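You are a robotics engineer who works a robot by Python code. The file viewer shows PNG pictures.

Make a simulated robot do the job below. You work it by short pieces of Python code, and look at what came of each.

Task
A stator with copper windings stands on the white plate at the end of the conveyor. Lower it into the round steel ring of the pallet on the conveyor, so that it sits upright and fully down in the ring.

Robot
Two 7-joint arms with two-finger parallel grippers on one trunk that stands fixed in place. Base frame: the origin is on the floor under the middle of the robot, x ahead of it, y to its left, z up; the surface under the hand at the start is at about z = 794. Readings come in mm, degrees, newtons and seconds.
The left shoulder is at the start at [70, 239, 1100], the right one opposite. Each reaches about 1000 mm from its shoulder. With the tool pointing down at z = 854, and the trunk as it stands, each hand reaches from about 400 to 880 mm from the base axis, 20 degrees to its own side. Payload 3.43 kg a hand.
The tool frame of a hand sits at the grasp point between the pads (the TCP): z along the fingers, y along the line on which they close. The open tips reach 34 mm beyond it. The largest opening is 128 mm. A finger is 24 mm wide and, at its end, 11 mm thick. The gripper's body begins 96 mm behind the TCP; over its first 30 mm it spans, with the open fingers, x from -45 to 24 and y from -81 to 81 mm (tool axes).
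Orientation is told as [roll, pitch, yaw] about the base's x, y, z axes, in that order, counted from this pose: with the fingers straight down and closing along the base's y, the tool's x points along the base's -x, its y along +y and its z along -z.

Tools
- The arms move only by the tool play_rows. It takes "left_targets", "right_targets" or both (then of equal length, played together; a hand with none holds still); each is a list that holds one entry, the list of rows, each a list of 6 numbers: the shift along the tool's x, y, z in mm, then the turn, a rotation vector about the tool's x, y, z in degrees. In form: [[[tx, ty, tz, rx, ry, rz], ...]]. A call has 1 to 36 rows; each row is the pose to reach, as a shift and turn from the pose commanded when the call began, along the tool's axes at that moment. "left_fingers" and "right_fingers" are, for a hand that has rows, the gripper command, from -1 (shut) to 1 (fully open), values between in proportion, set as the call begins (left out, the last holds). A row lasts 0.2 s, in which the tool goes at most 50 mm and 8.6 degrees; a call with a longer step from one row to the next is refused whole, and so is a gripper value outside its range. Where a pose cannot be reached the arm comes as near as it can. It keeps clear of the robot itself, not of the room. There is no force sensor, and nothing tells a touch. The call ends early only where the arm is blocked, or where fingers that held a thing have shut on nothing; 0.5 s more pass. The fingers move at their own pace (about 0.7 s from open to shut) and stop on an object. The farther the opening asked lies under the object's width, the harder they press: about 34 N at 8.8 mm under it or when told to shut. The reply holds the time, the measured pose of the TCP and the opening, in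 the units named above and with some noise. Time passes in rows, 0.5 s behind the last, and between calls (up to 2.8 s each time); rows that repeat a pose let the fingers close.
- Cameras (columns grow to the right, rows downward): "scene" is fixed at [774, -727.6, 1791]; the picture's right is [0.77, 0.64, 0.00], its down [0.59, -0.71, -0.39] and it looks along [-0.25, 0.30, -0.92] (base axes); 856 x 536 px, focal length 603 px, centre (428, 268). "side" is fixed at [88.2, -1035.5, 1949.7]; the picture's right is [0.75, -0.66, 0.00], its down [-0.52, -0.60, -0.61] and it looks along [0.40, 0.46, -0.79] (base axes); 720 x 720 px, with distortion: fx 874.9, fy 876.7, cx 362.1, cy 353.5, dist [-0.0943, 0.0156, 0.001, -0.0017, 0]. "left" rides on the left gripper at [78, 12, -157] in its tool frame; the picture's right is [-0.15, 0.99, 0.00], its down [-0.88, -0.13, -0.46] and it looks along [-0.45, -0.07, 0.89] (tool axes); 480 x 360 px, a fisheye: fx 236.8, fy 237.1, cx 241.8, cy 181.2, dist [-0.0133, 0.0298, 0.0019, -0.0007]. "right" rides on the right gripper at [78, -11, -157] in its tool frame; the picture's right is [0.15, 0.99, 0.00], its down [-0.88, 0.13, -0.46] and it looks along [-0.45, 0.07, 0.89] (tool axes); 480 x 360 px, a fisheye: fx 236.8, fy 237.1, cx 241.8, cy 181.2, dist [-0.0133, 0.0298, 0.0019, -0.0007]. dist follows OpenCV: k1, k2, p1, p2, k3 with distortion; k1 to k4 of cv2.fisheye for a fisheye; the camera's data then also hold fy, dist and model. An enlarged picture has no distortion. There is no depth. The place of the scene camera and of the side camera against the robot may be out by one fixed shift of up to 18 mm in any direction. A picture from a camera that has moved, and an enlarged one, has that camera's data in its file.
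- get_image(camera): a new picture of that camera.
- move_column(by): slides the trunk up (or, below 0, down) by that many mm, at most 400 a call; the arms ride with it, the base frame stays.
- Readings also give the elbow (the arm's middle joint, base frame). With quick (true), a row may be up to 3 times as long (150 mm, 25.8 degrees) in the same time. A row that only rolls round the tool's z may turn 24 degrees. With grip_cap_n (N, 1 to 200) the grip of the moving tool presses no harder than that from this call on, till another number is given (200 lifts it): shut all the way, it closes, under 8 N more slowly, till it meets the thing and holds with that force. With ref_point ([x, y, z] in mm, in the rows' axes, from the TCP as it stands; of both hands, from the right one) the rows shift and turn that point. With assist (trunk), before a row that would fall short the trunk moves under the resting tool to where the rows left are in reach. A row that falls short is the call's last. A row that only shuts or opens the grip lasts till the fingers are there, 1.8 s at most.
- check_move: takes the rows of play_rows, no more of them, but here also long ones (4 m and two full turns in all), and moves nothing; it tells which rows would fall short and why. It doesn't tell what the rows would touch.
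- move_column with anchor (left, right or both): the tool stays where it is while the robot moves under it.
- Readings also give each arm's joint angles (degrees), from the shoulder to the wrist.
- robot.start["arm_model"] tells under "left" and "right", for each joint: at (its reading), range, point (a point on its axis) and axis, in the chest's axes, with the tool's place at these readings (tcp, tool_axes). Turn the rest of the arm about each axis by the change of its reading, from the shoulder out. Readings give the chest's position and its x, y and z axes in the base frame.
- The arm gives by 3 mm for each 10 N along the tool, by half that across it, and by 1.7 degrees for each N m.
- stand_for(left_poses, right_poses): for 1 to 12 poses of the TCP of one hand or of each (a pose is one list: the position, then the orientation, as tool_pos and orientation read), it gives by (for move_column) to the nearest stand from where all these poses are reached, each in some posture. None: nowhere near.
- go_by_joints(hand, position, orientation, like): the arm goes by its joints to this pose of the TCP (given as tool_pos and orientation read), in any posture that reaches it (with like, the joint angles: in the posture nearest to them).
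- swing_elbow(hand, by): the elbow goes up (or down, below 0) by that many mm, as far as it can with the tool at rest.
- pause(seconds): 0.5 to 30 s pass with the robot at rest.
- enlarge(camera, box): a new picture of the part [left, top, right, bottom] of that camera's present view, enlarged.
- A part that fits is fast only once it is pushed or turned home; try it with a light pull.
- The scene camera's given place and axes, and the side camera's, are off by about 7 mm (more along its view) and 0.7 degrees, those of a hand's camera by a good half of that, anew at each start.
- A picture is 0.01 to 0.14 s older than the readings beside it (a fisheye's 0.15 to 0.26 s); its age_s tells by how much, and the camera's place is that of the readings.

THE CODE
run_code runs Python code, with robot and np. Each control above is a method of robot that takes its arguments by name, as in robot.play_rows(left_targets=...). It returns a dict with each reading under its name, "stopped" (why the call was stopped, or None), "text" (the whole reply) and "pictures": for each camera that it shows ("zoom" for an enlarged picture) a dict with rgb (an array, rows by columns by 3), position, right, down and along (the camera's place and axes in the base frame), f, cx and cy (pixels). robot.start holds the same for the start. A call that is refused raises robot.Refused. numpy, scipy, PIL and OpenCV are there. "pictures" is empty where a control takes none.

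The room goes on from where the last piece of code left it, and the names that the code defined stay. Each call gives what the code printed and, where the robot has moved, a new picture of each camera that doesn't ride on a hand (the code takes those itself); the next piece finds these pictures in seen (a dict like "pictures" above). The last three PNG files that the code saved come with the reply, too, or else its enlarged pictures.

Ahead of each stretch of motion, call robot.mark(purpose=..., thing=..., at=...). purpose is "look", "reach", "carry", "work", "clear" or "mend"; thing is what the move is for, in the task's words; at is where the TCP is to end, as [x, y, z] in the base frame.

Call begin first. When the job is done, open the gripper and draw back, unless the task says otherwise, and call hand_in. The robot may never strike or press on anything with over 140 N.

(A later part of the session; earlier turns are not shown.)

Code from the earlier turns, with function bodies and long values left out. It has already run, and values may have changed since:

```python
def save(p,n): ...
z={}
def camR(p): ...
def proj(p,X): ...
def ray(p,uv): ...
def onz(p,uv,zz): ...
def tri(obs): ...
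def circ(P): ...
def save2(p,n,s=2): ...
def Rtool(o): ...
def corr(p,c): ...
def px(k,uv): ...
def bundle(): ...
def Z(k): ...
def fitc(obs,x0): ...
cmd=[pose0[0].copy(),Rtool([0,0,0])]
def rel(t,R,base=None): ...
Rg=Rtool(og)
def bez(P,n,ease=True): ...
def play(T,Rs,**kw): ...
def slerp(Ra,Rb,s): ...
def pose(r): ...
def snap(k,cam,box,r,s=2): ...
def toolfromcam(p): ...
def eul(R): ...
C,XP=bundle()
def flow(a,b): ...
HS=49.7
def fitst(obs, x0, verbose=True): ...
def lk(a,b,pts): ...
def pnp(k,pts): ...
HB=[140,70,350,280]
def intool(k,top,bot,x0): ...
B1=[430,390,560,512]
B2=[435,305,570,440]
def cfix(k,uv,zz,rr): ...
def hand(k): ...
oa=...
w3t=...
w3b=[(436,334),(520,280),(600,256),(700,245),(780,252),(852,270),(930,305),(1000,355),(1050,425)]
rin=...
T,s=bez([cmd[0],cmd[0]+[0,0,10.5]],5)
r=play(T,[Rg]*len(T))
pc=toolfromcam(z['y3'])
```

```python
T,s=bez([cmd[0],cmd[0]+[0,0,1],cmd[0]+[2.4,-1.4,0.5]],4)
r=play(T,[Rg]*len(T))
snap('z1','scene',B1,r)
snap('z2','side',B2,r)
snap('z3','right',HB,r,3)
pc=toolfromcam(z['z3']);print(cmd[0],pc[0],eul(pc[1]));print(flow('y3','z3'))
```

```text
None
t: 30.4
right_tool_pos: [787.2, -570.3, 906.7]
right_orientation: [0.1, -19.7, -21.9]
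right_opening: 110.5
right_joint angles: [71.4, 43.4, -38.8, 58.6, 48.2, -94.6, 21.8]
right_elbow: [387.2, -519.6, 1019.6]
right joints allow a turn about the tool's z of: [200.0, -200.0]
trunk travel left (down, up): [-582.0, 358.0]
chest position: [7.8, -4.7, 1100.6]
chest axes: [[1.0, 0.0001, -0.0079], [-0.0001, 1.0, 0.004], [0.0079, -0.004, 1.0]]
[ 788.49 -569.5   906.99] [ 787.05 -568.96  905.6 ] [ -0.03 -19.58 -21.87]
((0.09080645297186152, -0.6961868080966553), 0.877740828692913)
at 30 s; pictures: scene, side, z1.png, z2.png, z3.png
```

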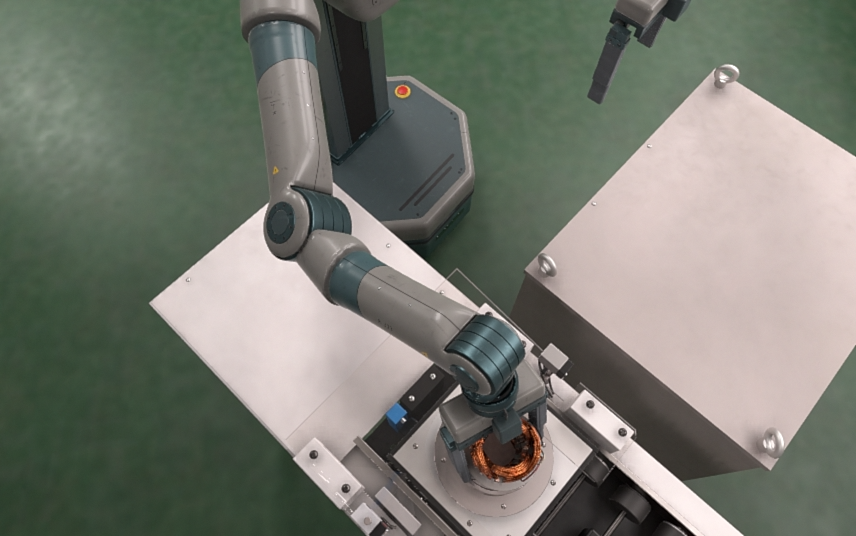

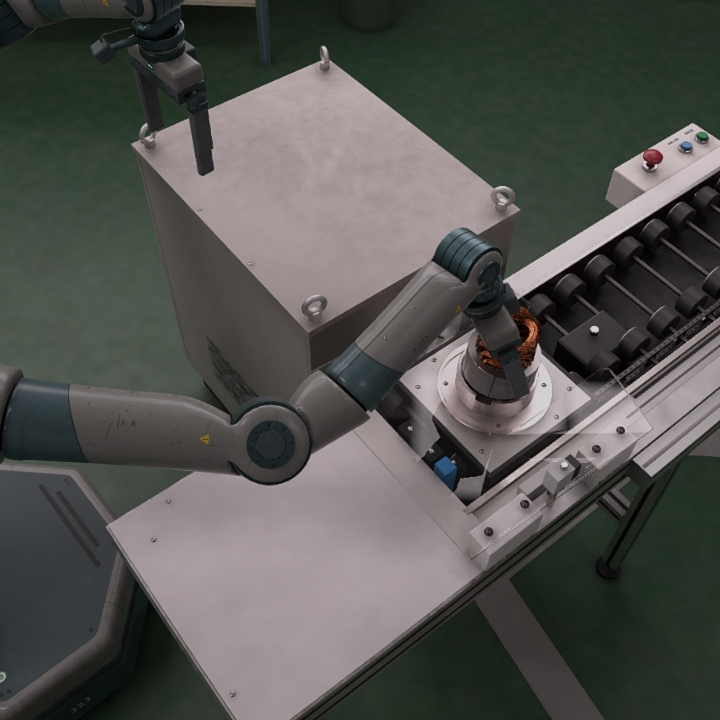

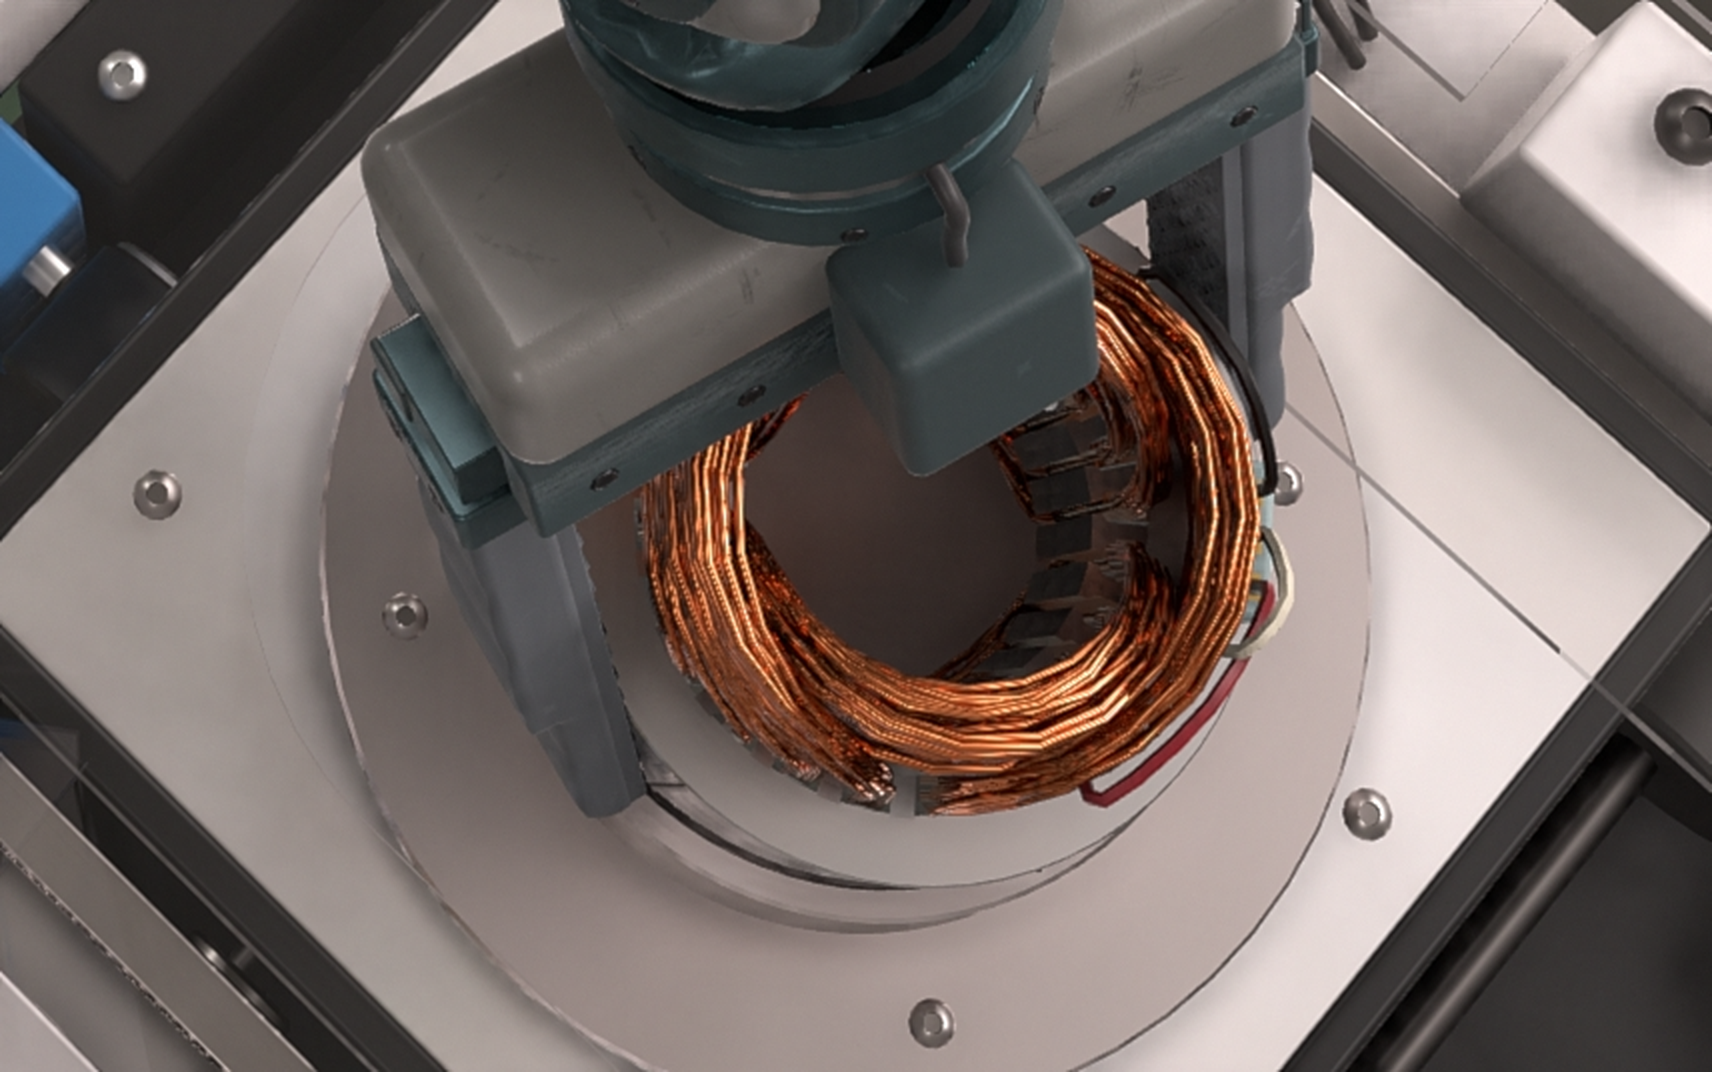

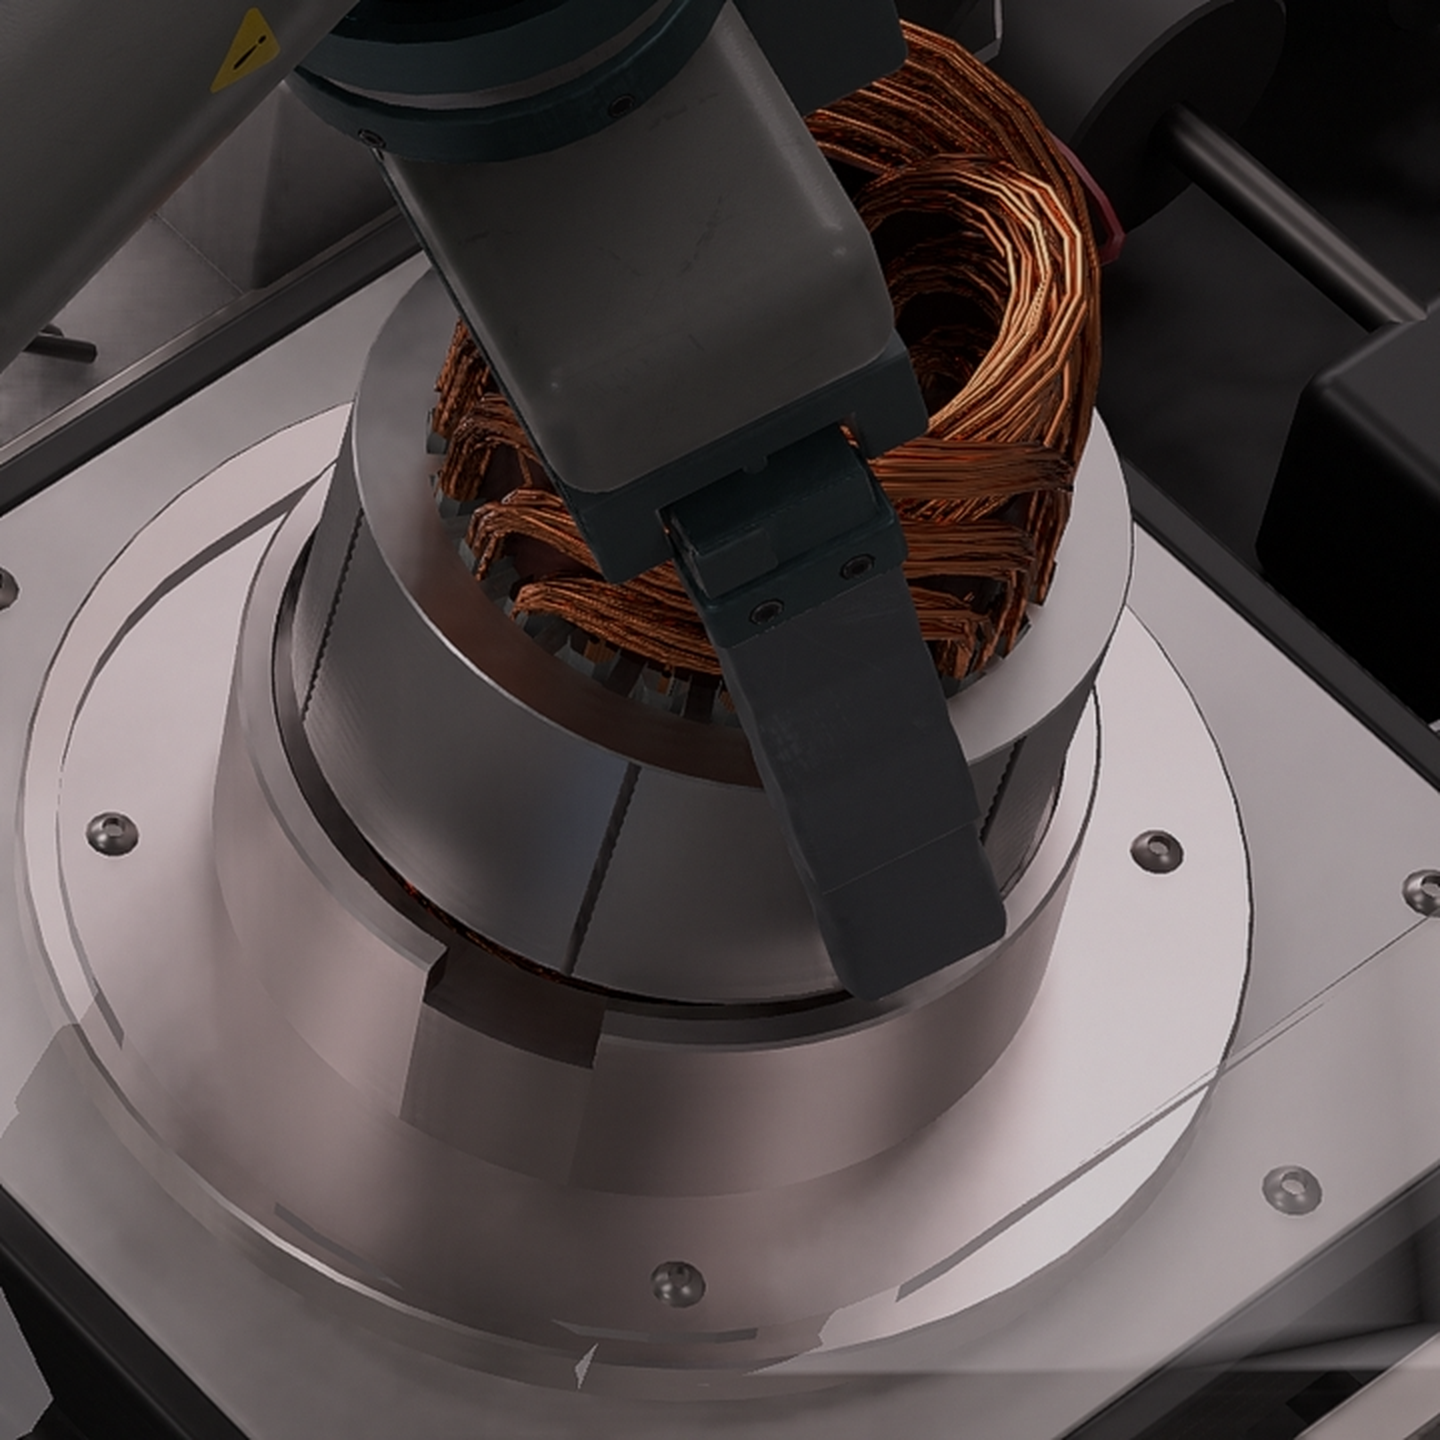

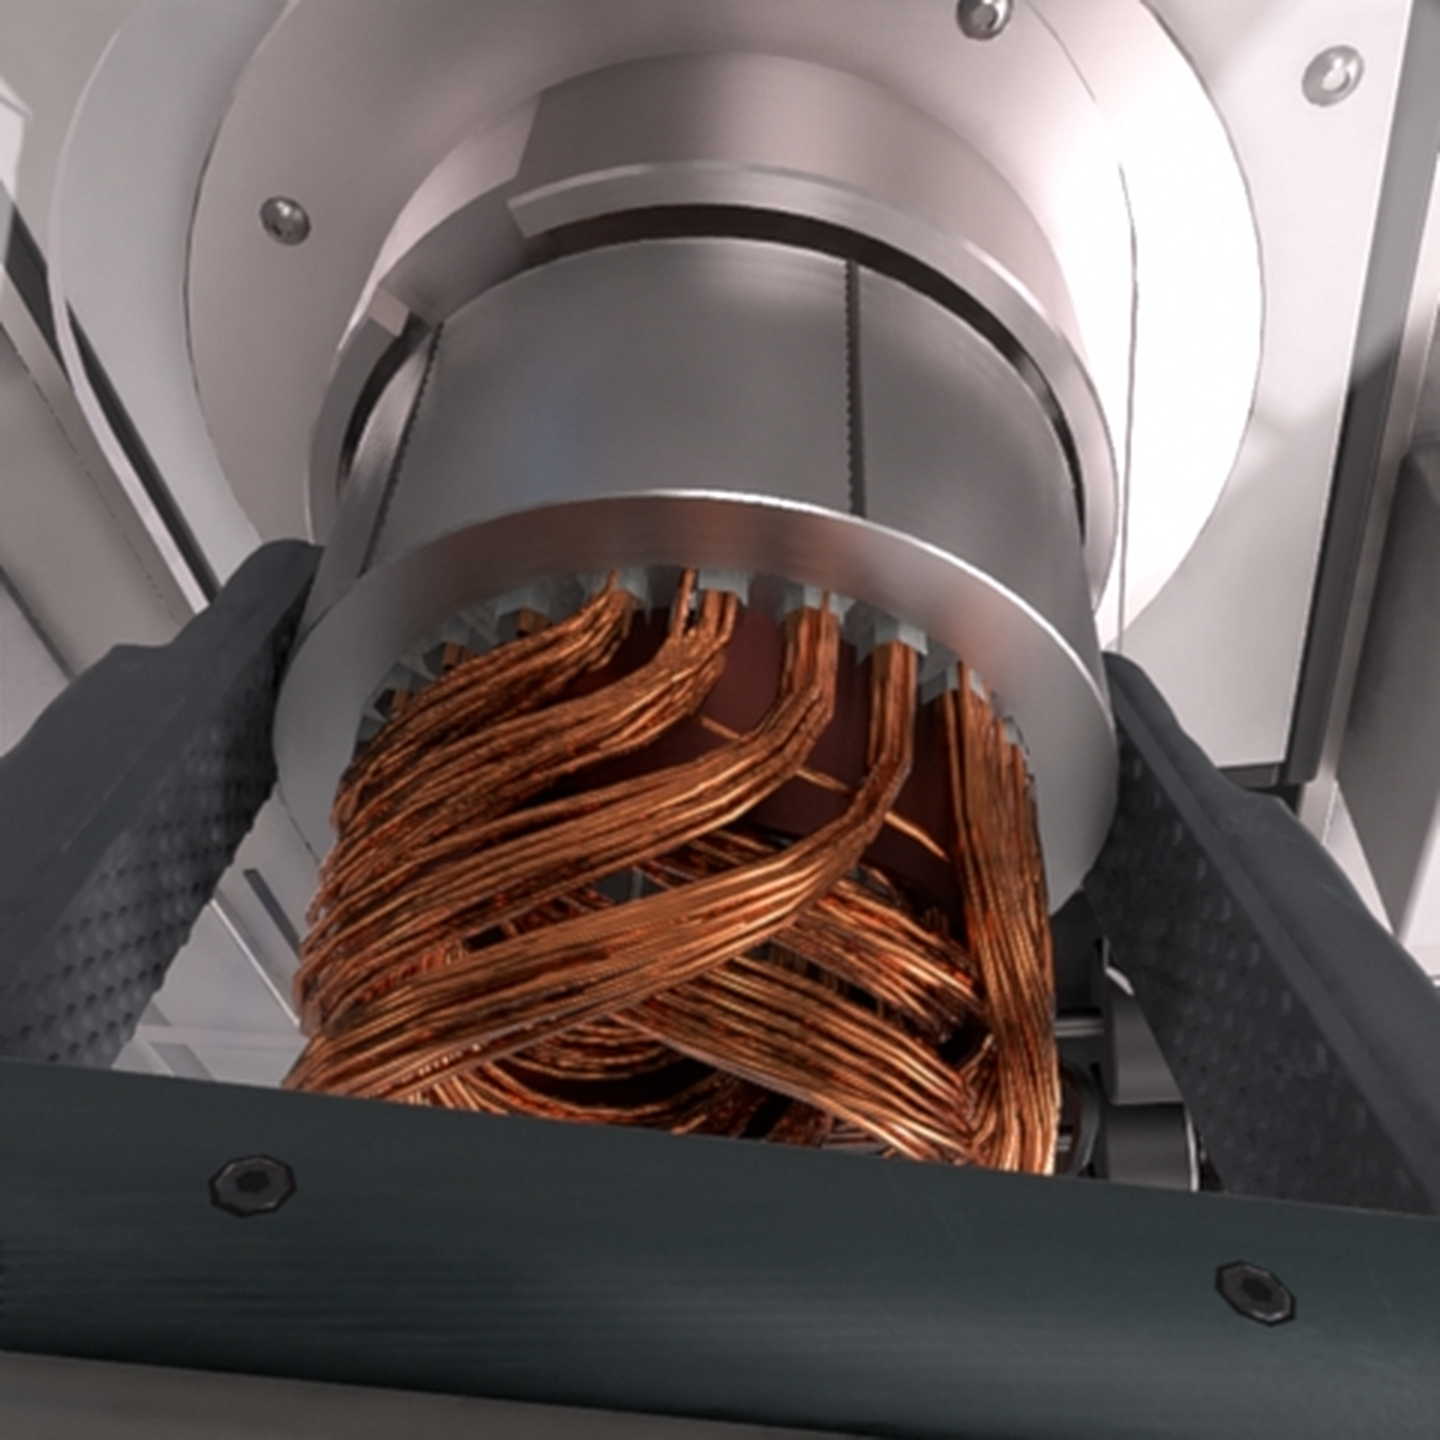

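```python
piv=cmd[0]+np.array([2.2,-0.9,-46.]);vt=cmd[1].T@(cmd[0]-piv)
R2=Rtool([0,-24.0,-22])
n=7;s=0.5-0.5*np.cos(np.pi*np.arange(1,n+1)/n)
Rs=slerp(cmd[1],R2,s/0.75)
T=[piv+np.array([0,0,-10.5])*si+Ri@vt for si,Ri in zip(s,Rs)]
robot.mark(purpose='carry',thing='stator',at=[float(v) for v in T[-1]])
r=play(T,Rs)
snap('a1','scene',B1,r)
snap('a2','side',B2,r)
snap('a3','right',HB,r,3)
pc=toolfromcam(z['a3']);print(cmd[0],pc[0],eul(pc[1]));print(flow('z3','a3'))
```

```text
None
t: 32.0
right_tool_pos: [783.3, -568.9, 899.7]
right_orientation: [0.1, -24.1, -21.9]
right_opening: 110.5
right_joint angles: [67.1, 45.8, -37.6, 65.7, 47.4, -91.4, 25.3]
right_elbow: [371.9, -533.4, 1001.4]
right joints allow a turn about the tool's z of: [200.0, -200.0]
trunk travel left (down, up): [-582.0, 358.0]
chest position: [7.3, -4.5, 1100.7]
chest axes: [[1.0, 0.0, -0.0074], [0.0, 1.0, 0.0038], [0.0074, -0.0038, 1.0]]
[ 785.52 -568.3   896.22] [ 783.69 -567.32  898.46] [  0.   -24.16 -21.91]
((-0.1083543904067028, -0.2381899926270279), 0.8868190056954821)
at 32 s; pictures: scene, side, a1.png, a2.png, a3.png
```

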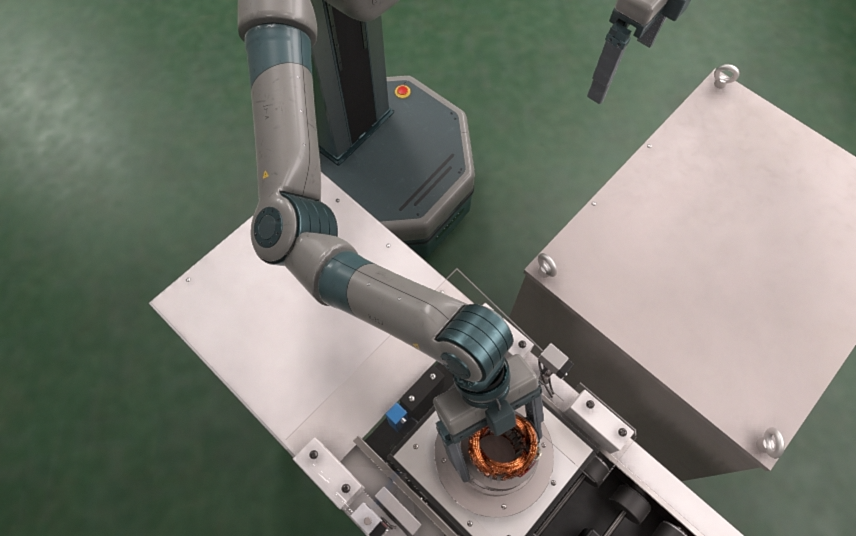

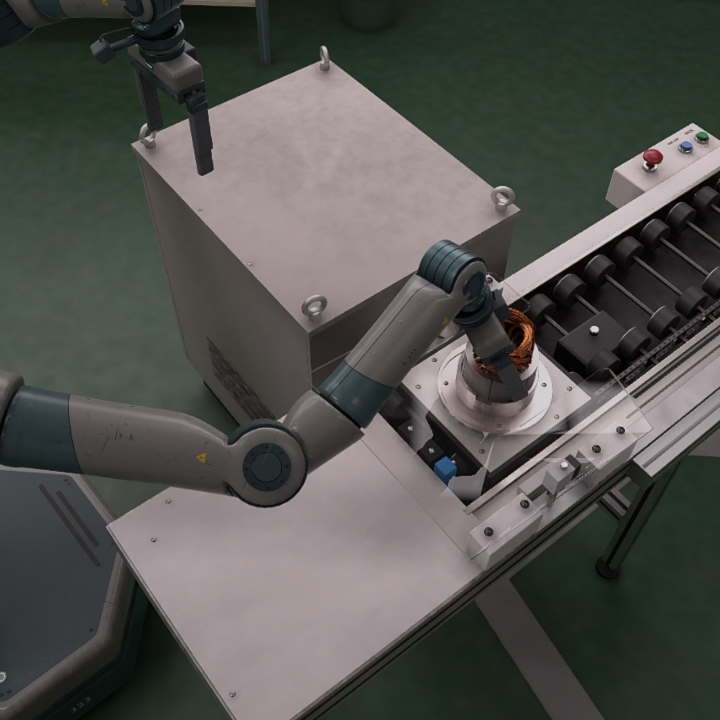

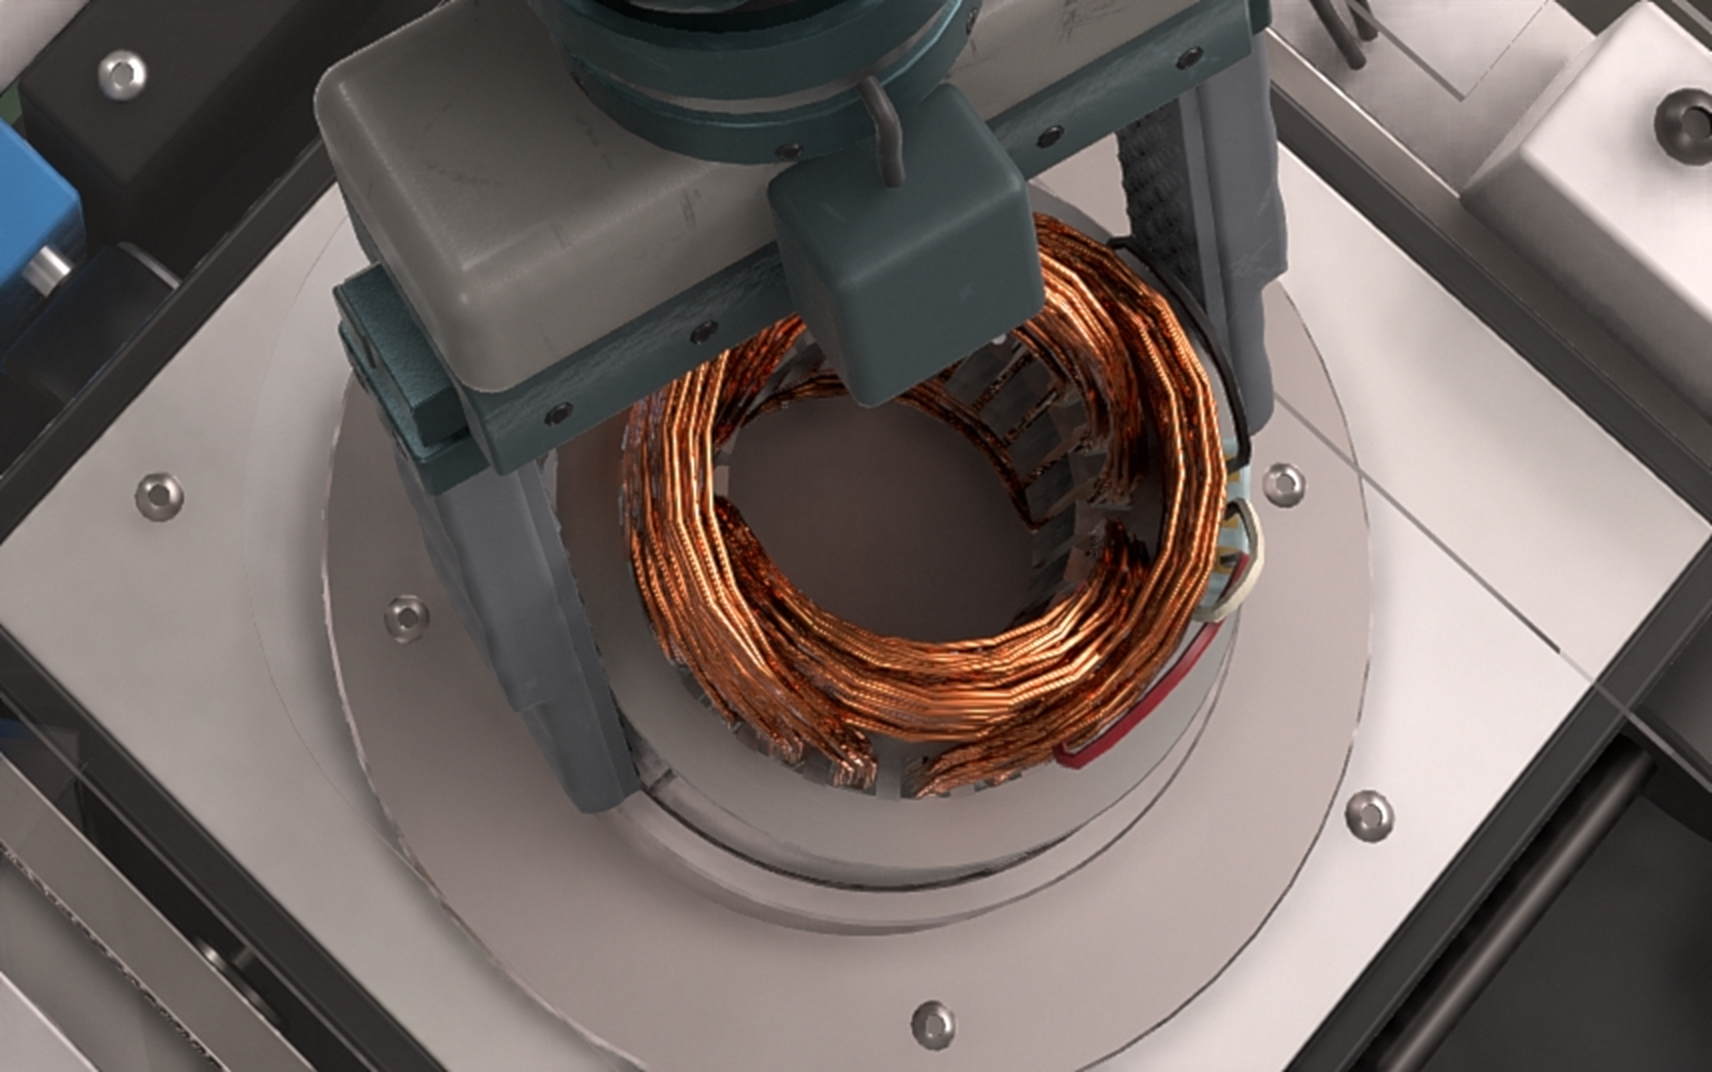

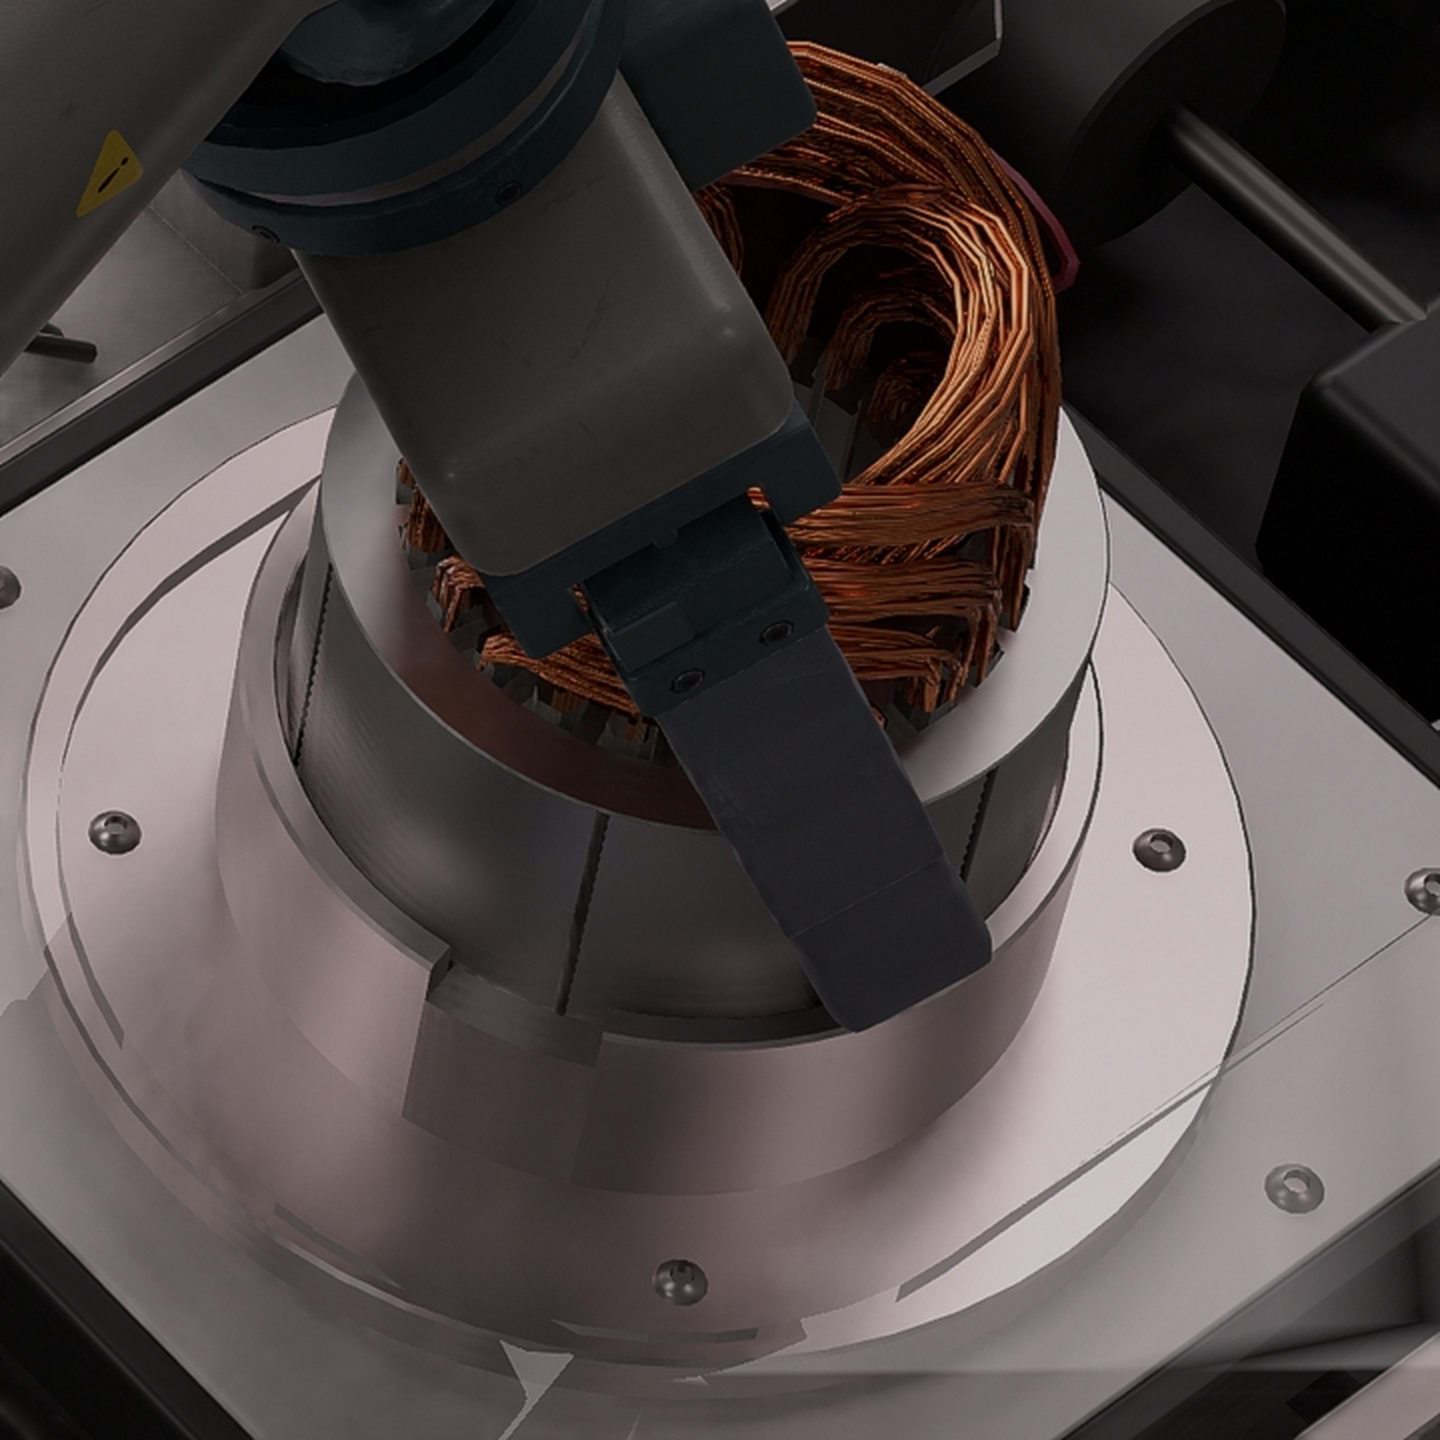

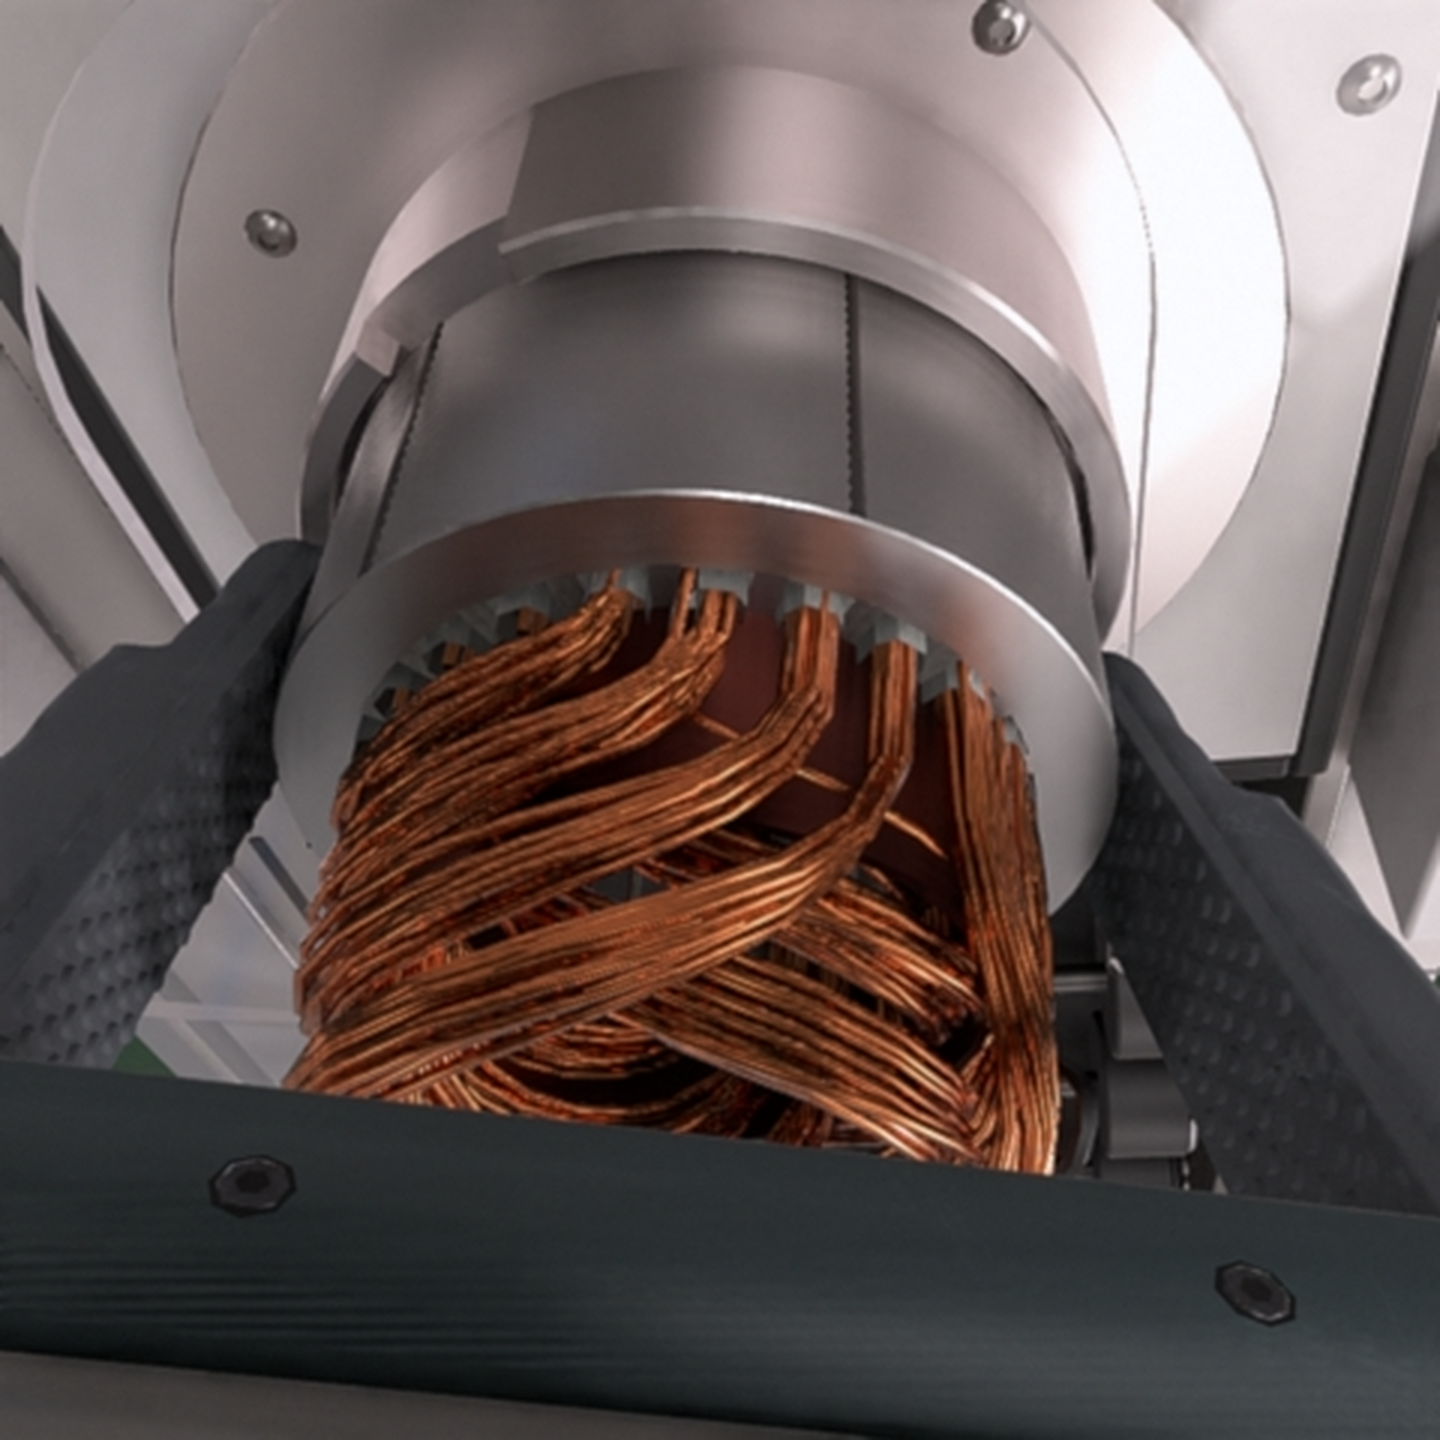

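```python
oa=[('a1',HS,[(610,690),(672,768),(735,819),(820,856),(910,868),(1000,858),(1090,823),(1170,755),(1225,665)]),
('a2',HS,[(352,378),(328,435),(321,490),(330,567),(375,667),(470,752),(603,812),(710,831),(925,802),(994,768),(1070,692),(1109,555),(1098,478),(1065,412)]),
('a2',0,[(460,970),(561,1014)])]
xs=fitst(oa,[790,-570,852])
if abs(xs[2]-852)<1.5 and np.degrees(np.hypot(*xs[3:]))<1.5:
    back=cmd[0]-cmd[1][:,2]*150+[0,0,15]
    robot.mark(purpose='clear',thing='stator',at=[float(v) for v in back])
    r=play([cmd[0]],[cmd[1]],right_fingers=1)
    if r['right_opening']>125:
        T,s=bez([cmd[0],back],8)
        print(robot.check_move(right_targets=[[rel(t,cmd[1]) for t in T]])['text'])
        r=play(T,[cmd[1]]*len(T))
    snap('b1','scene',B1,r)
    snap('b2','side',B2,r)
    snap('b3','left',[20,180,90,250],r,2)
```

```text
bottom [ 791.61 -571.58  851.45] tilt deg [-0.28  0.99] rms 0.288563134013551
None
t: 33.8
right_tool_pos: [783.6, -568.1, 895.4]
right_orientation: [0.0, -24.0, -21.9]
right_opening: 127.7
right_joint angles: [67.0, 45.4, -37.6, 64.5, 47.3, -90.7, 24.7]
right_elbow: [371.3, -533.3, 1002.0]
right joints allow a turn about the tool's z of: [200.0, -200.0]
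trunk travel left (down, up): [-582.0, 358.0]
chest position: [4.9, -0.4, 1101.8]
chest axes: [[1.0, 0.0, -0.0048], [0.0, 1.0, 0.0018], [0.0048, -0.0018, 1.0]]
every row is in reach
None
t: 36.0
right_tool_pos: [726.8, -545.5, 1048.1]
right_orientation: [0.0, -24.1, -21.9]
right_opening: 127.7
right_joint angles: [78.3, 49.5, -38.3, 76.6, 53.2, -108.2, 30.4]
right_elbow: [364.3, -550.5, 1067.3]
right joints allow a turn about the tool's z of: [150.0, -210.0]
trunk travel left (down, up): [-582.0, 358.0]
chest position: [4.7, -0.5, 1101.8]
chest axes: [[1.0, 0.0, -0.0045], [0.0, 1.0, 0.0019], [0.0045, -0.0019, 1.0]]
at 36 s; pictures: scene, side, b1.png, b2.png, b3.png
```

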